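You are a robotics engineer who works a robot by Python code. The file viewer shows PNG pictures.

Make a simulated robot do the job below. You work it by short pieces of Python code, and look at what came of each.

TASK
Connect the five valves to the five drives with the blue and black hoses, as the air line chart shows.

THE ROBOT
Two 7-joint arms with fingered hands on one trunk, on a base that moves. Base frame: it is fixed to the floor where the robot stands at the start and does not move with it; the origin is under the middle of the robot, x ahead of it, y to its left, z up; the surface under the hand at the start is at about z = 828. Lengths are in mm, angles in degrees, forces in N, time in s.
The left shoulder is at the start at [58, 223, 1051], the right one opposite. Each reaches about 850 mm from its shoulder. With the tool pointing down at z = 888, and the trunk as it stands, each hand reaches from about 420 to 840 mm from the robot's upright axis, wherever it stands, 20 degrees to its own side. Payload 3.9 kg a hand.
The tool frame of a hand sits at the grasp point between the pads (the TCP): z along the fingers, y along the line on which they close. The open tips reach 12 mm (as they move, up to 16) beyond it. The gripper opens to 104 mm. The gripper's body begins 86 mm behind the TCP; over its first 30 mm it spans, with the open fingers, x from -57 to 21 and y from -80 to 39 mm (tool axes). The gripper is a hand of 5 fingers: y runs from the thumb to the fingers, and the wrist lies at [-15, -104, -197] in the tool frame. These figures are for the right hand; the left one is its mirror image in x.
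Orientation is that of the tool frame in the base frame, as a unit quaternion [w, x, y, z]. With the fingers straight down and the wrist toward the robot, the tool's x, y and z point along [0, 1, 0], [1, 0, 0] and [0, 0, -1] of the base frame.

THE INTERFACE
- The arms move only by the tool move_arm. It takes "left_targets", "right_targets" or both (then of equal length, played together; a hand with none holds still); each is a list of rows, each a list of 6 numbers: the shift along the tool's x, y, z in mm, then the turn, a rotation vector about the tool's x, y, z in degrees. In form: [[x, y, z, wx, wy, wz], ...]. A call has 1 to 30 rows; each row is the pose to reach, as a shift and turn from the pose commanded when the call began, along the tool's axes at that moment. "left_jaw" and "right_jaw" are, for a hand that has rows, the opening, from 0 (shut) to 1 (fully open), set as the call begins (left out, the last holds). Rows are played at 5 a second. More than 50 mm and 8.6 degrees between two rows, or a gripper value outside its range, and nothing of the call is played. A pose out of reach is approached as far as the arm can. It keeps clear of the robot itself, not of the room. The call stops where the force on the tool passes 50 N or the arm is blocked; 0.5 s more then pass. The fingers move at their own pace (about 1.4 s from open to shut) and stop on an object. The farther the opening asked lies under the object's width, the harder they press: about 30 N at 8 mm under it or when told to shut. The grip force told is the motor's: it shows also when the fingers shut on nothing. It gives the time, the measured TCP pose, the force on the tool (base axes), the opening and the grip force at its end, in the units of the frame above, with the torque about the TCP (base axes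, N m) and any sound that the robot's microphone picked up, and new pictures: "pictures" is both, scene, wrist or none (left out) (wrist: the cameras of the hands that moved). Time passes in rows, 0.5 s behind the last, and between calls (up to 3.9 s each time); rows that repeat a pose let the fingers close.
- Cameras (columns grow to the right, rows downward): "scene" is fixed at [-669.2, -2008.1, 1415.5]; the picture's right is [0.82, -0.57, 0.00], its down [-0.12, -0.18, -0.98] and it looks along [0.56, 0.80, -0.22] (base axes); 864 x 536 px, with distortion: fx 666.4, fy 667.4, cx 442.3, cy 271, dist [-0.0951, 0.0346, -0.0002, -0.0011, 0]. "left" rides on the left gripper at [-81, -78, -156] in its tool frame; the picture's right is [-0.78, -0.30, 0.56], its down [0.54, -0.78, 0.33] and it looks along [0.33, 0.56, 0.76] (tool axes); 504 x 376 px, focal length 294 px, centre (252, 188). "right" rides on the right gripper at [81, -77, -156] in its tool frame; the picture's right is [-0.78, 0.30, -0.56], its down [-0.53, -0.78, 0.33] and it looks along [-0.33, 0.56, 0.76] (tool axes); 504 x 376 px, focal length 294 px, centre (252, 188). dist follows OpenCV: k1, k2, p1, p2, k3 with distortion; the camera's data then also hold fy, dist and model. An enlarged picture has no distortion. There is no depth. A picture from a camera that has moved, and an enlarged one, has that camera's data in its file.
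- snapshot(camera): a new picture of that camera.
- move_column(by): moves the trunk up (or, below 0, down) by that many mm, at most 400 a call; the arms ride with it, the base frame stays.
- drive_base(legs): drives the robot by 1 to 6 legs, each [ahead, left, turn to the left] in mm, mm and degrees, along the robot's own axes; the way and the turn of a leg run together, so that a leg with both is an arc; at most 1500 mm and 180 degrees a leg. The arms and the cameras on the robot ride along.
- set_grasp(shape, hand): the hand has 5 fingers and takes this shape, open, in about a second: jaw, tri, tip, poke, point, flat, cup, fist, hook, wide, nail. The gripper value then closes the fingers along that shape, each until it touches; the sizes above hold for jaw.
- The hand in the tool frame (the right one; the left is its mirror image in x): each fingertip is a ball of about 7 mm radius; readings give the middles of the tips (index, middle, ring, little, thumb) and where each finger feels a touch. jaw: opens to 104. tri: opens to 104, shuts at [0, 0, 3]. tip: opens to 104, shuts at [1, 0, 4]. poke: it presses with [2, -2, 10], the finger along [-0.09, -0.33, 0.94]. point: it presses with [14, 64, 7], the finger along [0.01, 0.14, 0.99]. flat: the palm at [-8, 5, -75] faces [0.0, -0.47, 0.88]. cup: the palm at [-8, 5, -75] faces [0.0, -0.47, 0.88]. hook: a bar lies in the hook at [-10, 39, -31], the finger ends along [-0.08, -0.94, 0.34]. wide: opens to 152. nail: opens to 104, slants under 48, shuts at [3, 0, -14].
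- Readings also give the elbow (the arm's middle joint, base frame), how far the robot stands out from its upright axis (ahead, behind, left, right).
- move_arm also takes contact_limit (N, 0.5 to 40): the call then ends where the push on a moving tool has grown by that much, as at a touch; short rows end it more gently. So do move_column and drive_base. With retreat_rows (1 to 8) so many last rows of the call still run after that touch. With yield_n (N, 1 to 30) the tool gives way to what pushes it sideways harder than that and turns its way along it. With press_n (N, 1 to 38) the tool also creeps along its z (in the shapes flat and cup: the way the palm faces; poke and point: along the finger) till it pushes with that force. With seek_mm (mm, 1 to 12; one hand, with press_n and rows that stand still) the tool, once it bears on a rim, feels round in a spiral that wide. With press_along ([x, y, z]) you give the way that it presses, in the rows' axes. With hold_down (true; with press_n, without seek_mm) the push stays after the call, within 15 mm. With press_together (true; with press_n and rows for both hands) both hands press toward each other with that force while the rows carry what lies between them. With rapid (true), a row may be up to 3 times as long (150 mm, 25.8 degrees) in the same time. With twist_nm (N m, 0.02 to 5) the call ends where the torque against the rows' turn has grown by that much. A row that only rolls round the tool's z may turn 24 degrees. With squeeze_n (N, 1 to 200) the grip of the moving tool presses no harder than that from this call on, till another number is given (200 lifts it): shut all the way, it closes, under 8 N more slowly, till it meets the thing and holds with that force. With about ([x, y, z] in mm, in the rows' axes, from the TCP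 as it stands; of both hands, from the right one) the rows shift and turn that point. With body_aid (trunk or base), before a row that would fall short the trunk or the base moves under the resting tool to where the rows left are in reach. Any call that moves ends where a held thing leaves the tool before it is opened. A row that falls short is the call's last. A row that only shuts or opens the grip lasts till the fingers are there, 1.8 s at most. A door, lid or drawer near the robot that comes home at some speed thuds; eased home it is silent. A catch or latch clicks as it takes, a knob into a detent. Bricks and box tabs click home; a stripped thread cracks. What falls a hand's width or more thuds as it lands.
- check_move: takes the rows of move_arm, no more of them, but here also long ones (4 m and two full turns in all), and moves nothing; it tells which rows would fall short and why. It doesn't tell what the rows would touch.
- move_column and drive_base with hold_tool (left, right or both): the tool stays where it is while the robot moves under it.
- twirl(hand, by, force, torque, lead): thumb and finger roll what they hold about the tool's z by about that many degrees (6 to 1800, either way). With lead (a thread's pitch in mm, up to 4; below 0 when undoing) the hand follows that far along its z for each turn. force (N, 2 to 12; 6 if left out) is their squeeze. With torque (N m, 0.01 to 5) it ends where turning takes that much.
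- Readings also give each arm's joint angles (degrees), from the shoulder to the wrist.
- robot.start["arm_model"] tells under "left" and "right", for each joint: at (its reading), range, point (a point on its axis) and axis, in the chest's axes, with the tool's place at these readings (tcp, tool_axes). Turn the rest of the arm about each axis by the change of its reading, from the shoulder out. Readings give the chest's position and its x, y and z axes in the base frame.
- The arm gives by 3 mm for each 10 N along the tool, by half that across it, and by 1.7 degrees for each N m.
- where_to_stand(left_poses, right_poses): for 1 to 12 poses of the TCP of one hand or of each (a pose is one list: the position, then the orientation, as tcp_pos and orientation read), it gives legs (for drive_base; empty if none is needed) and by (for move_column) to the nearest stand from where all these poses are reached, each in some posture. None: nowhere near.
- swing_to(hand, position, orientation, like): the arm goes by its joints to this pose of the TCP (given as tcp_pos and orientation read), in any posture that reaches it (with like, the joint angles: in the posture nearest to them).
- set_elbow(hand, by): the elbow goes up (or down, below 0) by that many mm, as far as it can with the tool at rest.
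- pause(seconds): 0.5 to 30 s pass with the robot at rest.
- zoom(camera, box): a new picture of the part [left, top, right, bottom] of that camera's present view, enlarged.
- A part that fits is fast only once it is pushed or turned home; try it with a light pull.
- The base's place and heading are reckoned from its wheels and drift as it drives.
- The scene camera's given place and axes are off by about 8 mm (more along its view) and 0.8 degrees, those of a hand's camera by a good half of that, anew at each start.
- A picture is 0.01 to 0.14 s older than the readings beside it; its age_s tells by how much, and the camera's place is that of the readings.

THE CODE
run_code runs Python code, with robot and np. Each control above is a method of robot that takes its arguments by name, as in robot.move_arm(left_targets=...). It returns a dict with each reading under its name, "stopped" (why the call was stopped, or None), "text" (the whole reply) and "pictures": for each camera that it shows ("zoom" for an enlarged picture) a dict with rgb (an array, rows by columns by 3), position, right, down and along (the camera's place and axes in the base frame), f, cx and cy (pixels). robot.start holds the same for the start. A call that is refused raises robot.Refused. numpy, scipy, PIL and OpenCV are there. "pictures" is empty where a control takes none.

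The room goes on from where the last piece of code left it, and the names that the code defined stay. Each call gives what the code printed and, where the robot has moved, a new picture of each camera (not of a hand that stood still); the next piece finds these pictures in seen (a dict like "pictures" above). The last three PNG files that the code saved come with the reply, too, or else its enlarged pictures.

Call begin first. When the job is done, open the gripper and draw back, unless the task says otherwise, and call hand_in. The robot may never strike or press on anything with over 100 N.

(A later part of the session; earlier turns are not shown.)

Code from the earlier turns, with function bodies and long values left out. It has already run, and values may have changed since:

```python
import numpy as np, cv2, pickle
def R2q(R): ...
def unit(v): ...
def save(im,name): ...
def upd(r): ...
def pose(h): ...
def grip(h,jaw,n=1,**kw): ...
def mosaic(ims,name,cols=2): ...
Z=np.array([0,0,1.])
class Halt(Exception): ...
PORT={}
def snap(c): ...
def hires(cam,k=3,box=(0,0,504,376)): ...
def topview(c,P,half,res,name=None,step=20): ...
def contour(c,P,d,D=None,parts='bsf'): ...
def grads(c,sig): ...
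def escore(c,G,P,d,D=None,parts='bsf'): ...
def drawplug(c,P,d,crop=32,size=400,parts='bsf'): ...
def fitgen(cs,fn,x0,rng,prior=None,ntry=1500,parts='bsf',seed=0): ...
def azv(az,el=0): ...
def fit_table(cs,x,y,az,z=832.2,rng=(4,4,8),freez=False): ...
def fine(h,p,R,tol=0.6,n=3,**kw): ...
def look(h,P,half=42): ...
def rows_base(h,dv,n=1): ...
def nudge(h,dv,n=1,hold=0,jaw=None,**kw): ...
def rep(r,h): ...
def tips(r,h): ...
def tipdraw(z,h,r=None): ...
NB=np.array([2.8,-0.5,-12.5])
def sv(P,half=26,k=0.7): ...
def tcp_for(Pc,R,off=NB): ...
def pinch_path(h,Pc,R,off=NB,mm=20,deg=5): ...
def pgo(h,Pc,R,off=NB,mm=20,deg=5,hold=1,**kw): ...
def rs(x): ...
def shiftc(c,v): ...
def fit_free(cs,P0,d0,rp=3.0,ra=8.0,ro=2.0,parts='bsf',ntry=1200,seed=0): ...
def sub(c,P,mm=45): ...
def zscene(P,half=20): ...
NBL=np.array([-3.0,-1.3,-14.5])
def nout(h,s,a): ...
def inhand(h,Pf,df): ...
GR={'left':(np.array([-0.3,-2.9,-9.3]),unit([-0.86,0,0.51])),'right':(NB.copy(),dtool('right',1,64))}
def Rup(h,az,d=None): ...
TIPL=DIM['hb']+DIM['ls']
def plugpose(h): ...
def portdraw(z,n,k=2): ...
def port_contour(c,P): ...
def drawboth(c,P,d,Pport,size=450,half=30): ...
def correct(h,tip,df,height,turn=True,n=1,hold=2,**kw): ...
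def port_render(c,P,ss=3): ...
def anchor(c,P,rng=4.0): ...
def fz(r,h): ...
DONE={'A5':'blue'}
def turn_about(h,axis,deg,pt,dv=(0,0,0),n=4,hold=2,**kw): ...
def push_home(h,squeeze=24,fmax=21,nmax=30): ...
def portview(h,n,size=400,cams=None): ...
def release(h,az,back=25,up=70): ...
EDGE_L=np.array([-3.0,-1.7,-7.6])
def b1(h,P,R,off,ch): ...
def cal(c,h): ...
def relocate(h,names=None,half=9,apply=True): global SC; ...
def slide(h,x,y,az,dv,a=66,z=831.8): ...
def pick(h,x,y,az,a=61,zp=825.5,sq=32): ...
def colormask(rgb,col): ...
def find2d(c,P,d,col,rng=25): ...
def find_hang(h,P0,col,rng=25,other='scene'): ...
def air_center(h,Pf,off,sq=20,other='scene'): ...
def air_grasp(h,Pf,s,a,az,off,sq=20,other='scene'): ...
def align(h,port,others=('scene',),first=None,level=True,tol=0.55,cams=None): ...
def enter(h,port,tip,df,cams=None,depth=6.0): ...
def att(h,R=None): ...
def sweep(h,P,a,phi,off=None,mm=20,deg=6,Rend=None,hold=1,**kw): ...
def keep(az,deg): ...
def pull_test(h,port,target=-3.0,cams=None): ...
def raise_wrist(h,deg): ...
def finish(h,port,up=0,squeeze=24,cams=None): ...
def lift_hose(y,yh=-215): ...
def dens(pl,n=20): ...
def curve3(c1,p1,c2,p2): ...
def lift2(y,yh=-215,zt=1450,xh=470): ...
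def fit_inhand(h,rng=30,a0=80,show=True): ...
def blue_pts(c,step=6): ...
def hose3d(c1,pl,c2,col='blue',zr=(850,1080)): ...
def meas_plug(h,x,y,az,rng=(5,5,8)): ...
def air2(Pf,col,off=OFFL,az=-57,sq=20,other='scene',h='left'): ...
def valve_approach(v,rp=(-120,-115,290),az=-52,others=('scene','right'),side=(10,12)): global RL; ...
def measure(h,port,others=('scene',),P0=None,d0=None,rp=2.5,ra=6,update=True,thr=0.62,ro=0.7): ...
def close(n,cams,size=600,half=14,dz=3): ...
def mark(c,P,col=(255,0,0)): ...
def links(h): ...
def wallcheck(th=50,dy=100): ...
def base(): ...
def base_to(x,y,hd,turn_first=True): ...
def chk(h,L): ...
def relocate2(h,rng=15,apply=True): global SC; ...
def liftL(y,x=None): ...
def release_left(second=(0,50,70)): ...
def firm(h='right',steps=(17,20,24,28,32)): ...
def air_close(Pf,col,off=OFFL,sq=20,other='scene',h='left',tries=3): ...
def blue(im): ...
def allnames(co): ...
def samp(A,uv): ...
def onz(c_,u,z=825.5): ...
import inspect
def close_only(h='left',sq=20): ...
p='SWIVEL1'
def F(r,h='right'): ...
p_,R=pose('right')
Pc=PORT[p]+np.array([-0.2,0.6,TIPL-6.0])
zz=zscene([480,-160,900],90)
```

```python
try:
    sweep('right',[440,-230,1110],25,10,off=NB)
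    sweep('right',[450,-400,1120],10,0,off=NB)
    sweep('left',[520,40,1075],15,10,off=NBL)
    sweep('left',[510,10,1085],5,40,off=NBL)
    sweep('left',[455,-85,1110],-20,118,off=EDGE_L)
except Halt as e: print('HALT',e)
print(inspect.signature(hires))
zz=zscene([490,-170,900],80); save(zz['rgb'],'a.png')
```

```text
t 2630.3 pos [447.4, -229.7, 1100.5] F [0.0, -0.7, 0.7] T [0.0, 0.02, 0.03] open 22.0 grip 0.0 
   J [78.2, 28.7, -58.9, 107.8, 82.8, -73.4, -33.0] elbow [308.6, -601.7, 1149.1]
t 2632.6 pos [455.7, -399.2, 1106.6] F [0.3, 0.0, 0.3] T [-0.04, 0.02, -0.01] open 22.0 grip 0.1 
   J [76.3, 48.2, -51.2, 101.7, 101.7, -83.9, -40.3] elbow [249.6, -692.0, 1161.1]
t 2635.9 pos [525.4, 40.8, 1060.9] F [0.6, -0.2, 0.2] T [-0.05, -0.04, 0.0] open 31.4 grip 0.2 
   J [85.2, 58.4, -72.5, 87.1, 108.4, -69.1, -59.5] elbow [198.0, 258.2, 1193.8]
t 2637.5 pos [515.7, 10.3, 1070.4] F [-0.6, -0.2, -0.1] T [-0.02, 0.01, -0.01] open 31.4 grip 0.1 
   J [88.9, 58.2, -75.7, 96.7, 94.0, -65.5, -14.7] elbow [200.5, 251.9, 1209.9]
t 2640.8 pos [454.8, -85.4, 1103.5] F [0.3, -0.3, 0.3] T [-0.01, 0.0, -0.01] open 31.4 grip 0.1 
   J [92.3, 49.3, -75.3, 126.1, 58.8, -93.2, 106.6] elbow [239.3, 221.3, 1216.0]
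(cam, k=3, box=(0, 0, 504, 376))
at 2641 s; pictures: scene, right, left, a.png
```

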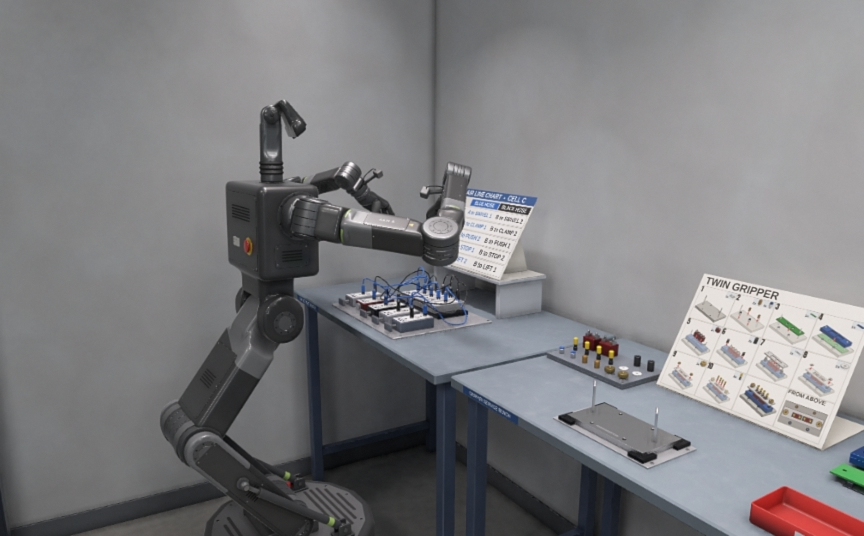

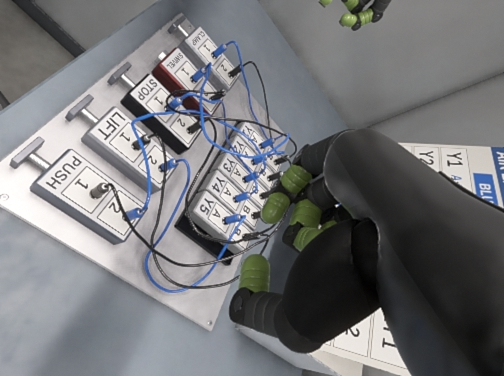

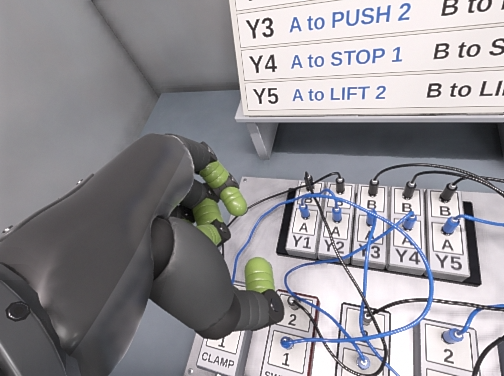

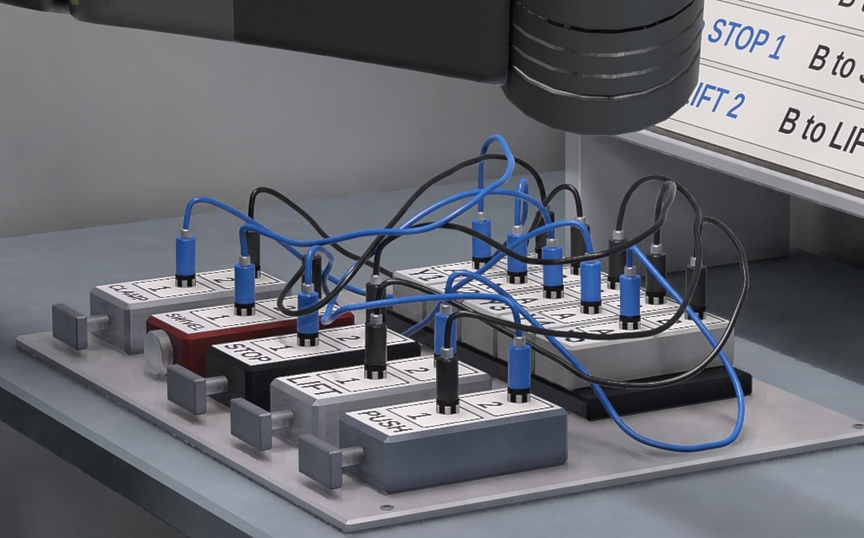

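```python
a=hires('left',k=4,box=(180,150,504,376)); save(a['rgb'],'a.png')
b=hires('right',k=4,box=(10,10,330,330)); save(b['rgb'],'b.png')
print(a['rgb'].shape,b['rgb'].shape)
```

```text
(1504, 2016, 3) (1504, 2016, 3)
at 2641 s; pictures: none, as the robot has not moved
```

```python
save(a['rgb'][600:1504,720:2016],'a.png'); save(b['rgb'][40:1320,40:1320],'b.png')
```

```text
at 2641 s; pictures: a.png, b.png
```

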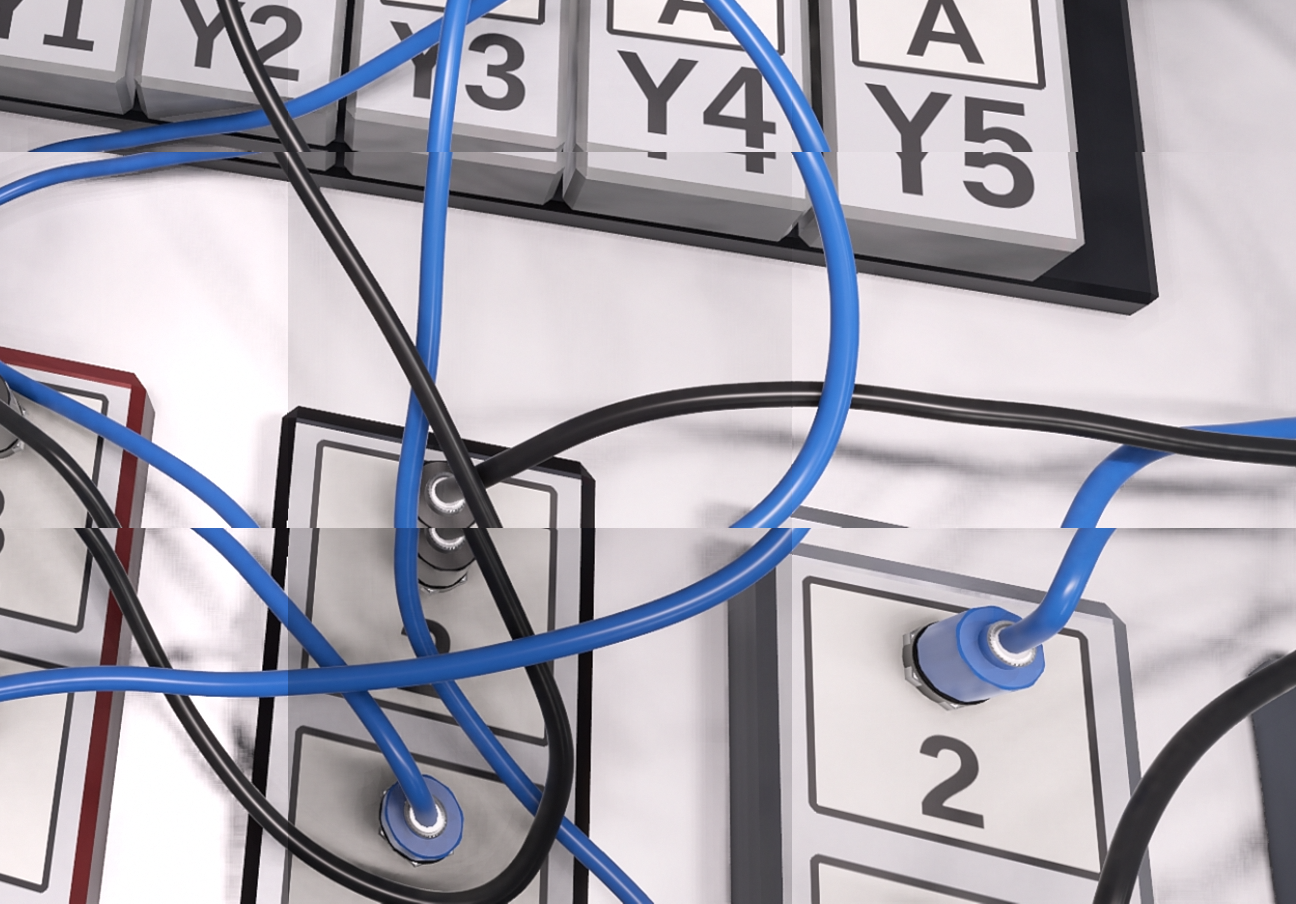

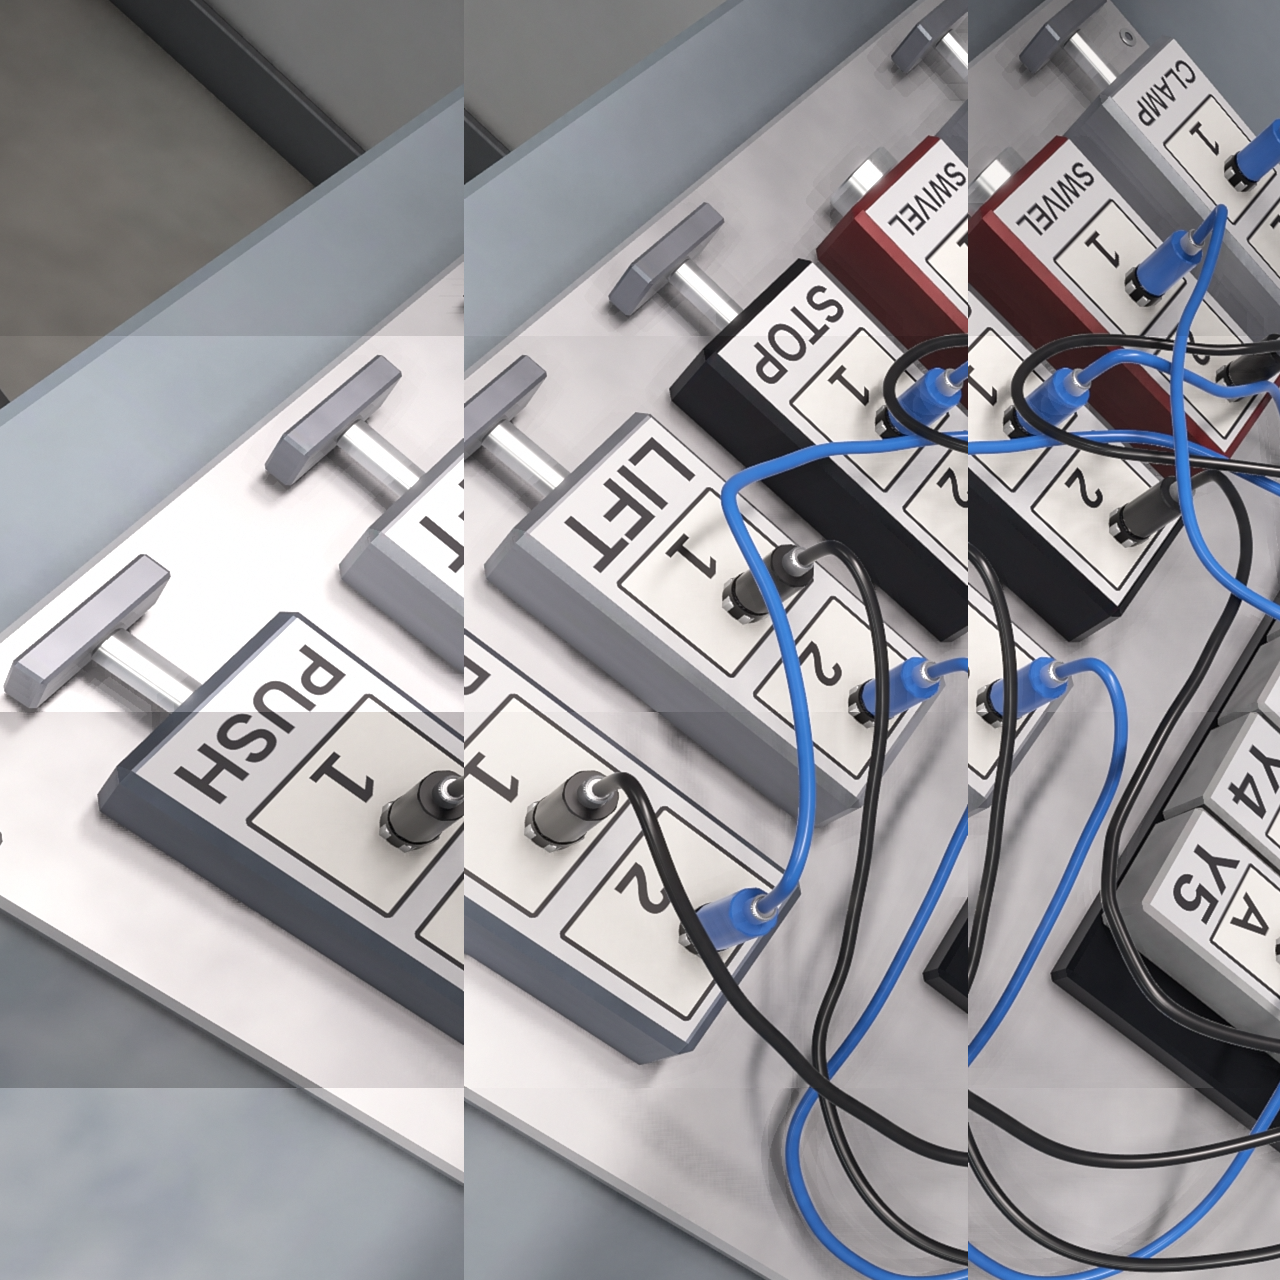

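```python
a=hires('left',k=3,box=(184,137,504,376)); save(a['rgb'],'a.png')
b=hires('right',k=3,box=(0,10,400,308)); save(b['rgb'],'b.png')
mosaic(close('SWIVEL2',('left','right','scene'),size=560,half=35,dz=25),'c.png',3)
```

```text
at 2641 s; pictures: a.png, b.png, c.png
```

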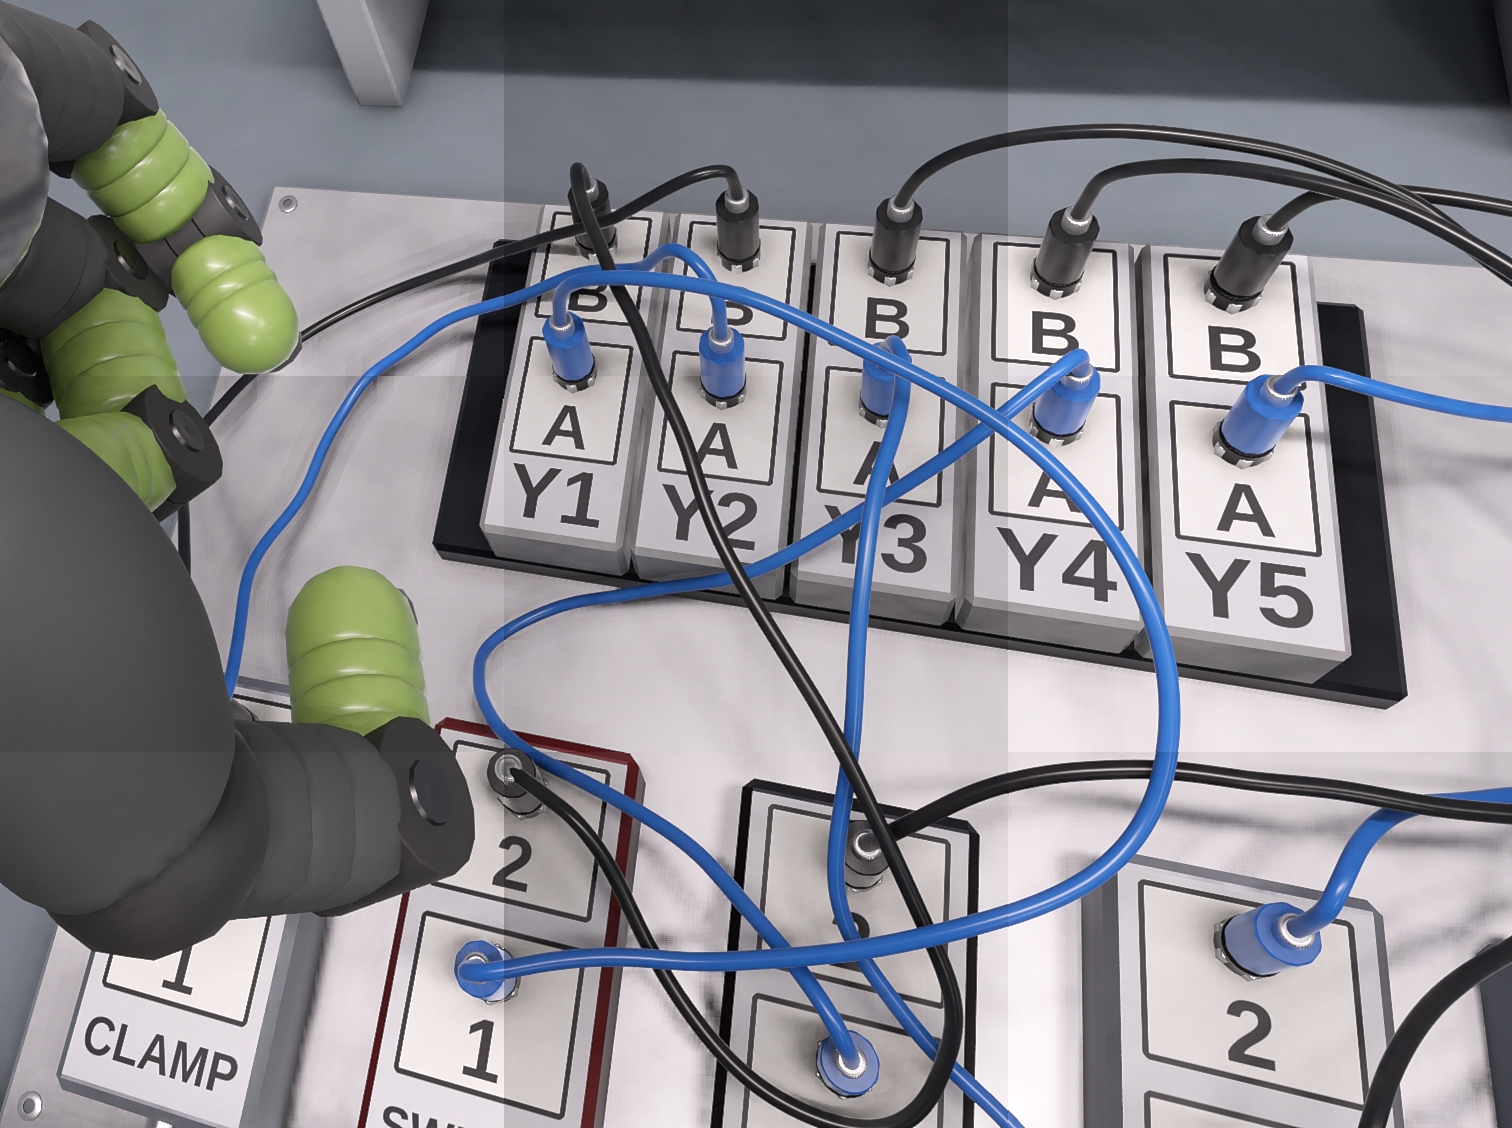

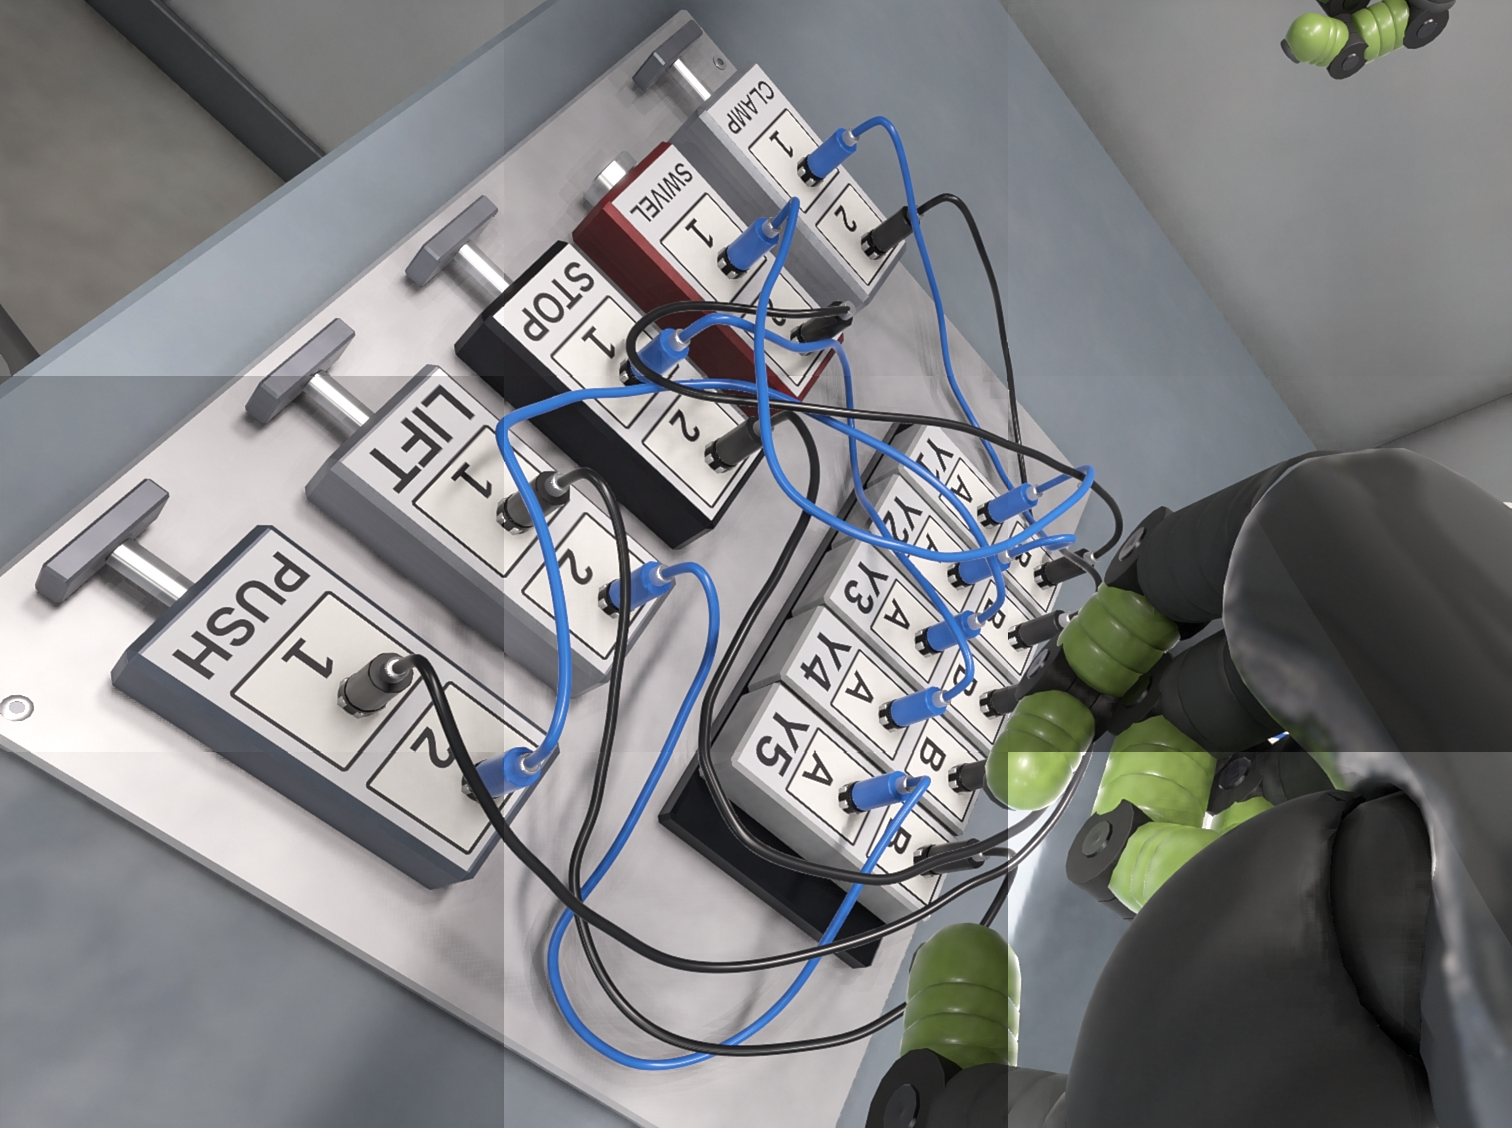

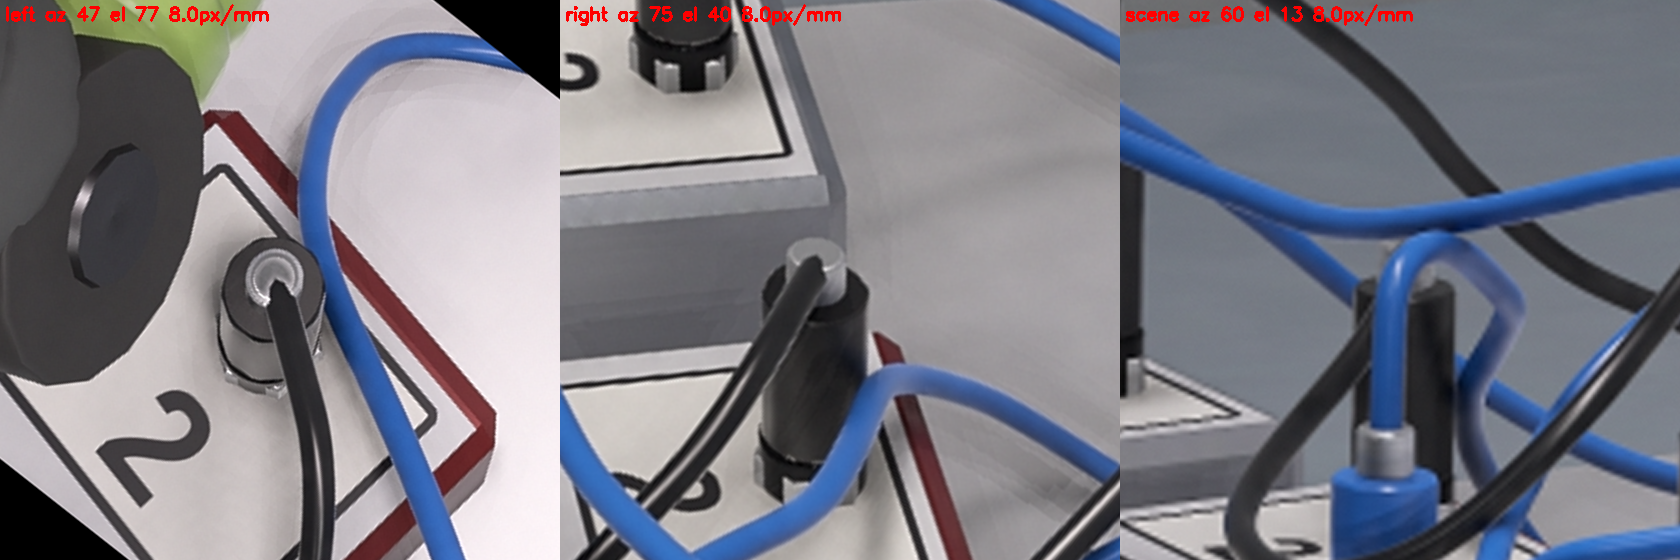

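```python
print({k:(v if np.size(v)<4 else '..') for k,v in a.items()})
def ray2(c,uv):
    return unit(np.array(c['along'])+np.array(c['right'])*(uv[0]-c['cx'])/c['f']+np.array(c['down'])*(uv[1]-c['cy'])/c['f'])
def prj2(c,P):
    q=P-np.array(c['position']); w=q@np.array(c['along']); return np.stack([c['cx']+c['f']*(q@np.array(c['right']))/w, c['cy']+c['f']*(q@np.array(c['down']))/w],-1)
def tri_curve(c1,pts1,c2,pts2,zr=(855,990)):
    pts2=np.array(pts2,float); dense=np.concatenate([np.linspace(pts2[i],pts2[i+1],30) for i in range(len(pts2)-1)])
    out=[]
    for uv in pts1:
        d=ray2(c1,uv); o=np.array(c1['position']); zs=np.arange(zr[0],zr[1],0.5)
        P=o+np.outer((zs-o[2])/d[2],d); q=prj2(c2,P)
        D=np.linalg.norm(q[:,None]-dense[None],axis=2).min(1); i=D.argmin(); out.append(P[i]); print('  ',uv,np.round(P[i],1),'%.1f'%D[i])
    return np.array(out)
print('chk',prj2(a,PORT['SWIVEL2']+[0,0,30]),prj2(b,PORT['SWIVEL2']+[0,0,30]),PORT['SWIVEL2'],PORT['STOP1'],PORT['STOP2'])
```

```text
{'position': array([ 395.41, -142.44, 1282.79]), 'right': array([ 0.18, -0.95, -0.26]), 'down': array([-0.87, -0.03, -0.5 ]), 'along': array([ 0.47,  0.31, -0.83]), 'f': 1386.4, 'cx': 321.1, 'cy': 240.6, 'age_s': 0.051, 'rgb': '..', 'cal': True}
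chk [507.69 763.04] [855.37 311.87] [456.13 -77.78 870.45] [ 403.81 -162.85  870.32] [ 450.83 -165.73  870.33]
at 2641 s; pictures: none, as the robot has not moved
```

```python
print('black')
BK=tri_curve(a,[(512,772),(535,788),(560,808),(582,830),(600,855),(630,910),(660,970),(700,1030),(750,1085),(810,1115),(880,1122)],b,[(848,311),(810,311),(770,311),(720,306),(680,308),(648,322),(632,350),(640,378)])
print('blue A4')
tri_curve(a,[(850,1055),(800,975),(740,910),(680,845),(640,815),(600,790),(530,750),(480,690)],b,[(680,338),(700,322),(720,317),(760,330),(800,347),(835,347),(848,380),(852,430),(865,500)],zr=(825,950))
print('blue A1')
tri_curve(a,[(470,968),(560,962),(660,960),(780,960),(900,940),(1050,900),(1160,770)],b,[(795,203),(785,250),(765,300),(760,360),(765,430),(790,495),(850,535),(950,555),(1020,545)])
```

```text
black
   (512, 772) [454.4 -78.8 898.5] 1.8
   (535, 788) [450.6 -85.9 903. ] 0.1
   (560, 808) [446.4 -93.  905.5] 0.3
   (582, 830) [442.1 -99.  905.5] 0.5
   (600, 855) [ 437.1 -103.7  904. ] 0.4
   (630, 910) [ 426.6 -111.2  896.5] 0.5
   (660, 970) [ 414.8 -118.9  891. ] 0.4
   (700, 1030) [ 403.7 -128.8  887. ] 0.4
   (750, 1085) [ 394.4 -140.5  856. ] 0.1
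   (810, 1115) [ 390.9 -154.   888. ] 0.1
   (880, 1122) [ 392.7 -167.   917. ] 0.1
blue A4
   (850, 1055) [ 404.  -161.   918.5] 0.3
   (800, 975) [ 417.6 -150.6  919. ] 0.4
   (740, 910) [ 429.4 -137.4  912. ] 0.1
   (680, 845) [ 442.4 -122.6  903.5] 0.3
   (640, 815) [ 448.5 -112.3  899.5] 0.2
   (600, 790) [ 453.9 -101.3  893.5] 0.5
   (530, 750) [464.1 -79.7 877.5] 0.4
   (480, 690) [484.  -58.4 850.5] 0.5
blue A1
   (470, 968) [406.6 -76.4 913. ] 0.3
   (560, 962) [411.4 -97.6 915.5] 0.5
   (660, 960) [ 415.7 -120.1  914.5] 0.3
   (780, 960) [ 419.8 -146.3  921. ] 0.1
   (900, 940) [ 427.5 -170.8  926. ] 0.4
   (1050, 900) [ 439.3 -199.5  934. ] 0.5
   (1160, 770) [ 466.6 -220.2  943.5] 0.6
at 2641 s; pictures: none, as the robot has not moved
```

```python
names=['CLAMP1','CLAMP2','SWIVEL1','SWIVEL2','STOP1','STOP2','LIFT1','LIFT2','PUSH1','PUSH2']
ims=[]
for n in names:
    im=close(n,('right',),size=350,half=32,dz=22)[0].copy(); cv2.putText(im,n,(5,340),cv2.FONT_HERSHEY_SIMPLEX,0.7,(255,0,0),2); ims.append(im)
mosaic(ims,'a.png',5)
ims=[]
for n in ['A1','A2','A3','A4','A5','B1','B2','B3','B4','B5']:
    im=close(n,('left',),size=350,half=32,dz=22)[0].copy(); cv2.putText(im,n,(5,340),cv2.FONT_HERSHEY_SIMPLEX,0.7,(255,0,0),2); ims.append(im)
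mosaic(ims,'b.png',5)
```

```text
at 2641 s; pictures: a.png, b.png
```

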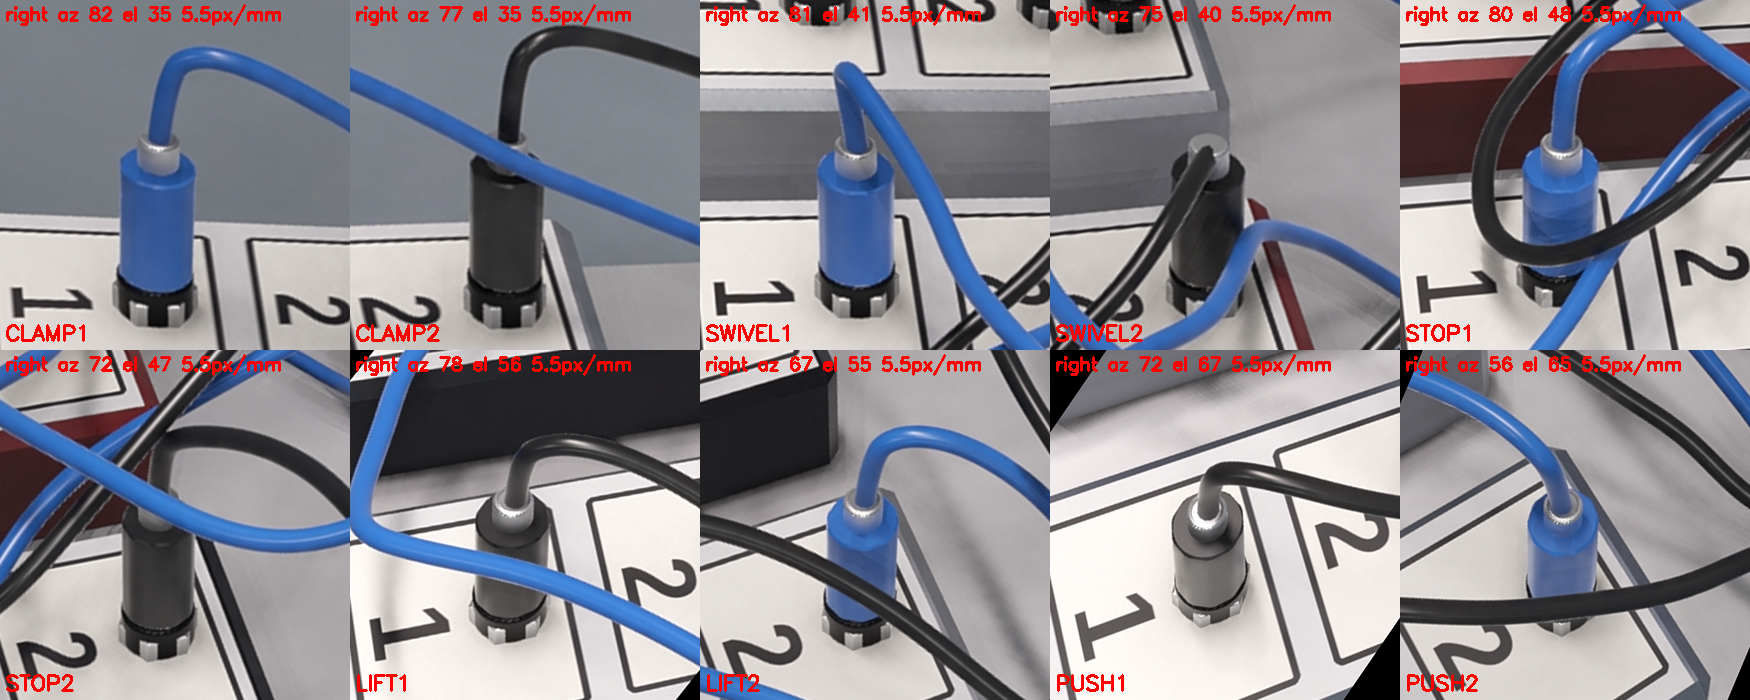

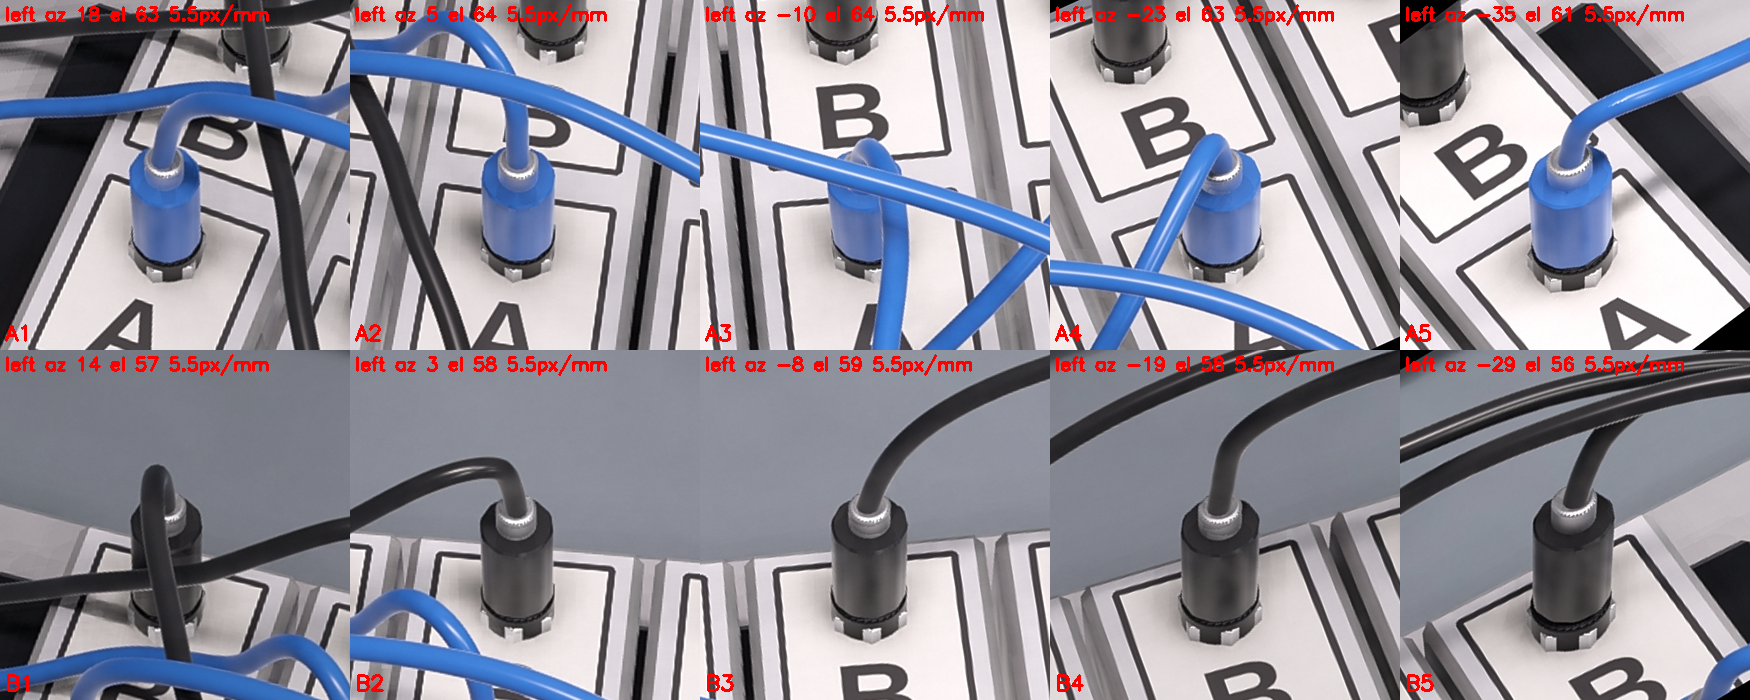

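```python
H0=np.array([440.5,-101,897])
try:
    sweep('left',[470,-60,1080],0,60,off=EDGE_L,jaw=0.15)
    sweep('left',H0+[0,0,120],0,18,off=EDGE_L)
    sweep('left',H0+[0,0,45],0,18,off=EDGE_L,mm=12,contact_limit=3)
except Halt as e: print('HALT',e)
cl=look('left',H0+[0,0,10],70); cr=look('right',H0+[0,0,10],55); cs_=zscene(H0+[0,0,10],35)
def mark(c,Ps):
    im=c['rgb'].copy()
    for P in Ps:
        u=prj2(c,np.array(P,float)); cv2.circle(im,(int(u[0]),int(u[1])),4,(255,0,0),1)
    return im
Ps=[H0,PORT['SWIVEL2']+[0,0,31]]
mosaic([mark(cl,Ps),mark(cr,Ps)],'a.png',2); save(mark(cs_,Ps),'b.png')
```

```text
t 2643.3 pos [472.1, -56.1, 1072.2] F [-0.7, 0.2, 0.0] T [0.02, 0.02, -0.03] open 15.0 grip 0.0 
   J [88.1, 55.5, -74.3, 112.7, 77.1, -69.8, 27.8] elbow [210.5, 243.8, 1202.8]
t 2645.5 pos [443.1, -103.1, 1008.7] F [0.8, -0.2, -0.5] T [0.04, 0.01, 0.01] open 15.0 grip 0.0 
   J [81.5, 51.2, -78.0, 105.7, 98.2, -61.4, -21.6] elbow [227.9, 227.2, 1180.8]
t 2648.9 pos [445.2, -101.2, 932.7] F [0.1, 0.4, 0.5] T [-0.02, 0.02, 0.0] open 15.0 grip 0.1 
   J [75.1, 51.3, -82.1, 104.3, 94.2, -53.4, -25.6] elbow [224.3, 227.4, 1144.4]
at 2649 s; pictures: scene, left, a.png, b.png
```

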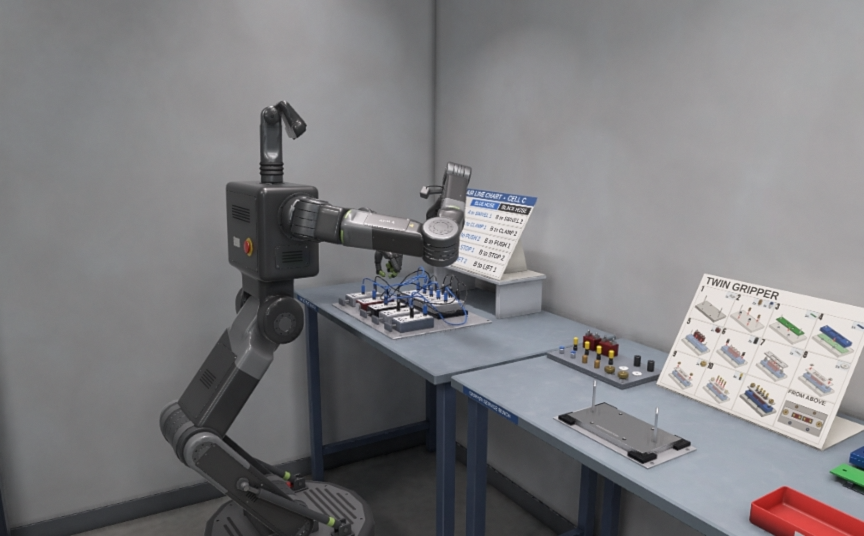

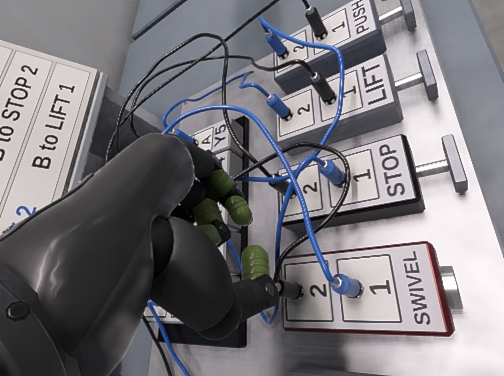

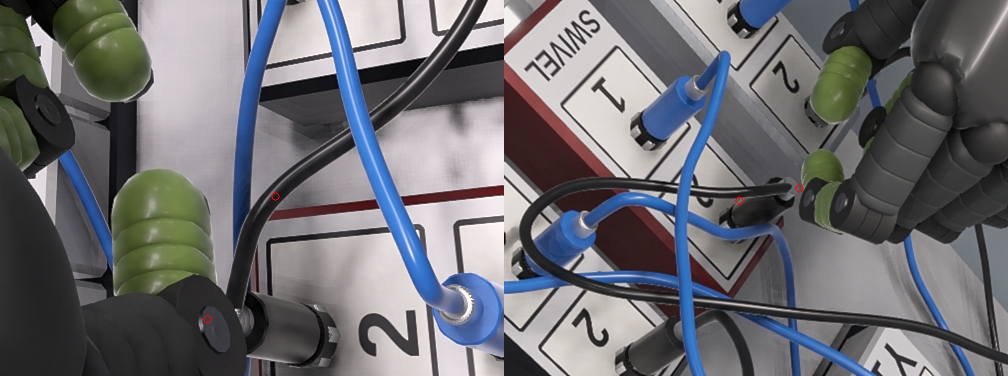

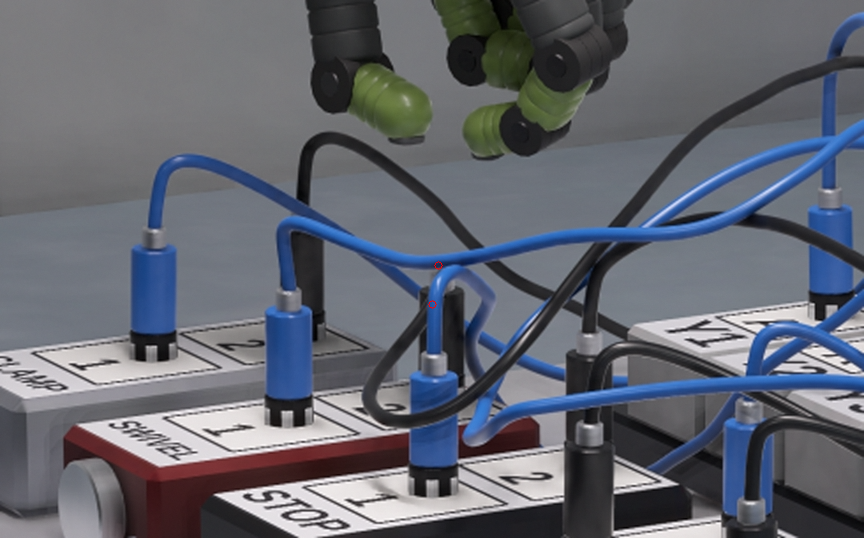

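```python
p_,R=pose('left'); dv=H0+np.array([0,0,-3.0])-(p_+R@EDGE_L); print(dv)
r=nudge('left',dv,n=8,hold=2,contact_limit=3); rep(r,'left'); print(r['stopped']); tips(r,'left')
cl=look('left',H0,50); cr=look('right',H0,45); cs_=zscene(H0+[0,0,10],30)
mosaic([mark(cl,Ps),mark(cr,Ps)],'a.png',2); save(mark(cs_,Ps),'b.png')
```

```text
[ -1.31  -0.51 -46.29]
t 2651.3 pos [443.7, -102.6, 888.6] F [-0.45, 0.45, -0.2] T [-0.03, 0.0, 0.01] open 15.0 grip 0.1 
None
   tips [-3.3, 15.4, -13.3] [-2.1, -15.9, -15.6] touch None
at 2651 s; pictures: scene, left, a.png, b.png
```

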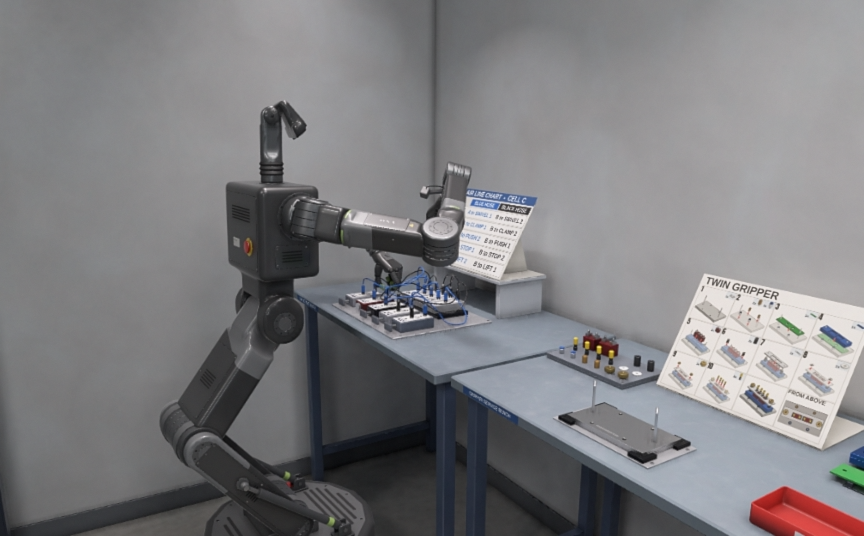

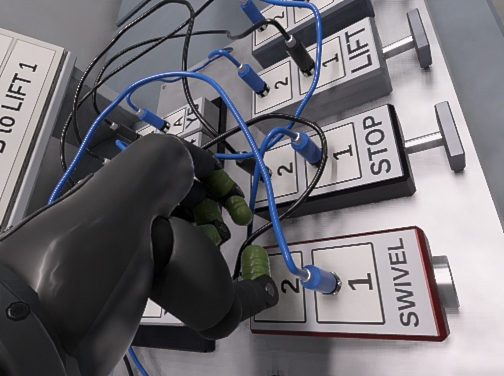

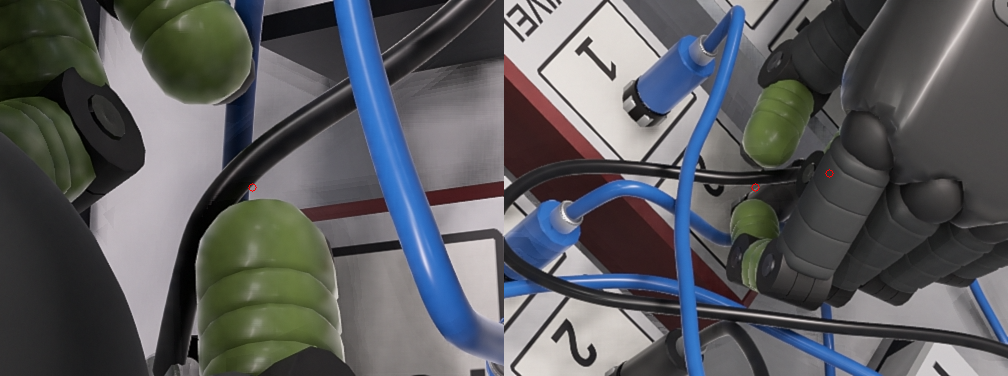

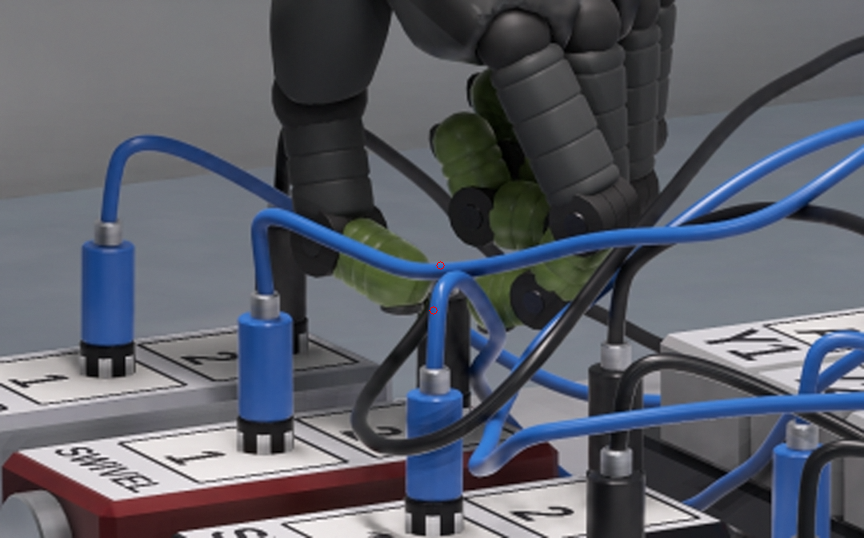

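```python
r=nudge('left',[0,0,-6],n=2,hold=2,contact_limit=3); rep(r,'left'); print(r['stopped'])
r=grip('left',0,n=6,squeeze_n=5); rep(r,'left'); tips(r,'left')
cl=look('left',H0,50); cr=look('right',H0,45); cs_=zscene(H0+[0,0,10],30)
mosaic([mark(cl,Ps),mark(cr,Ps)],'a.png',2); save(mark(cs_,Ps),'b.png')
```

```text
t 2652.5 pos [445.1, -102.6, 881.6] F [-0.02, -0.23, 0.06] T [0.01, -0.01, -0.01] open 15.0 grip 0.0 
None
t 2654.8 pos [445.1, -102.3, 881.6] F [-0.01, -0.04, 0.12] T [0.0, 0.02, 0.03] open 0.0 grip 4.8 
   tips [-3.7, 5.7, -13.5] [-1.3, -10.3, -14.8] touch None
at 2655 s; pictures: scene, left, a.png, b.png
```

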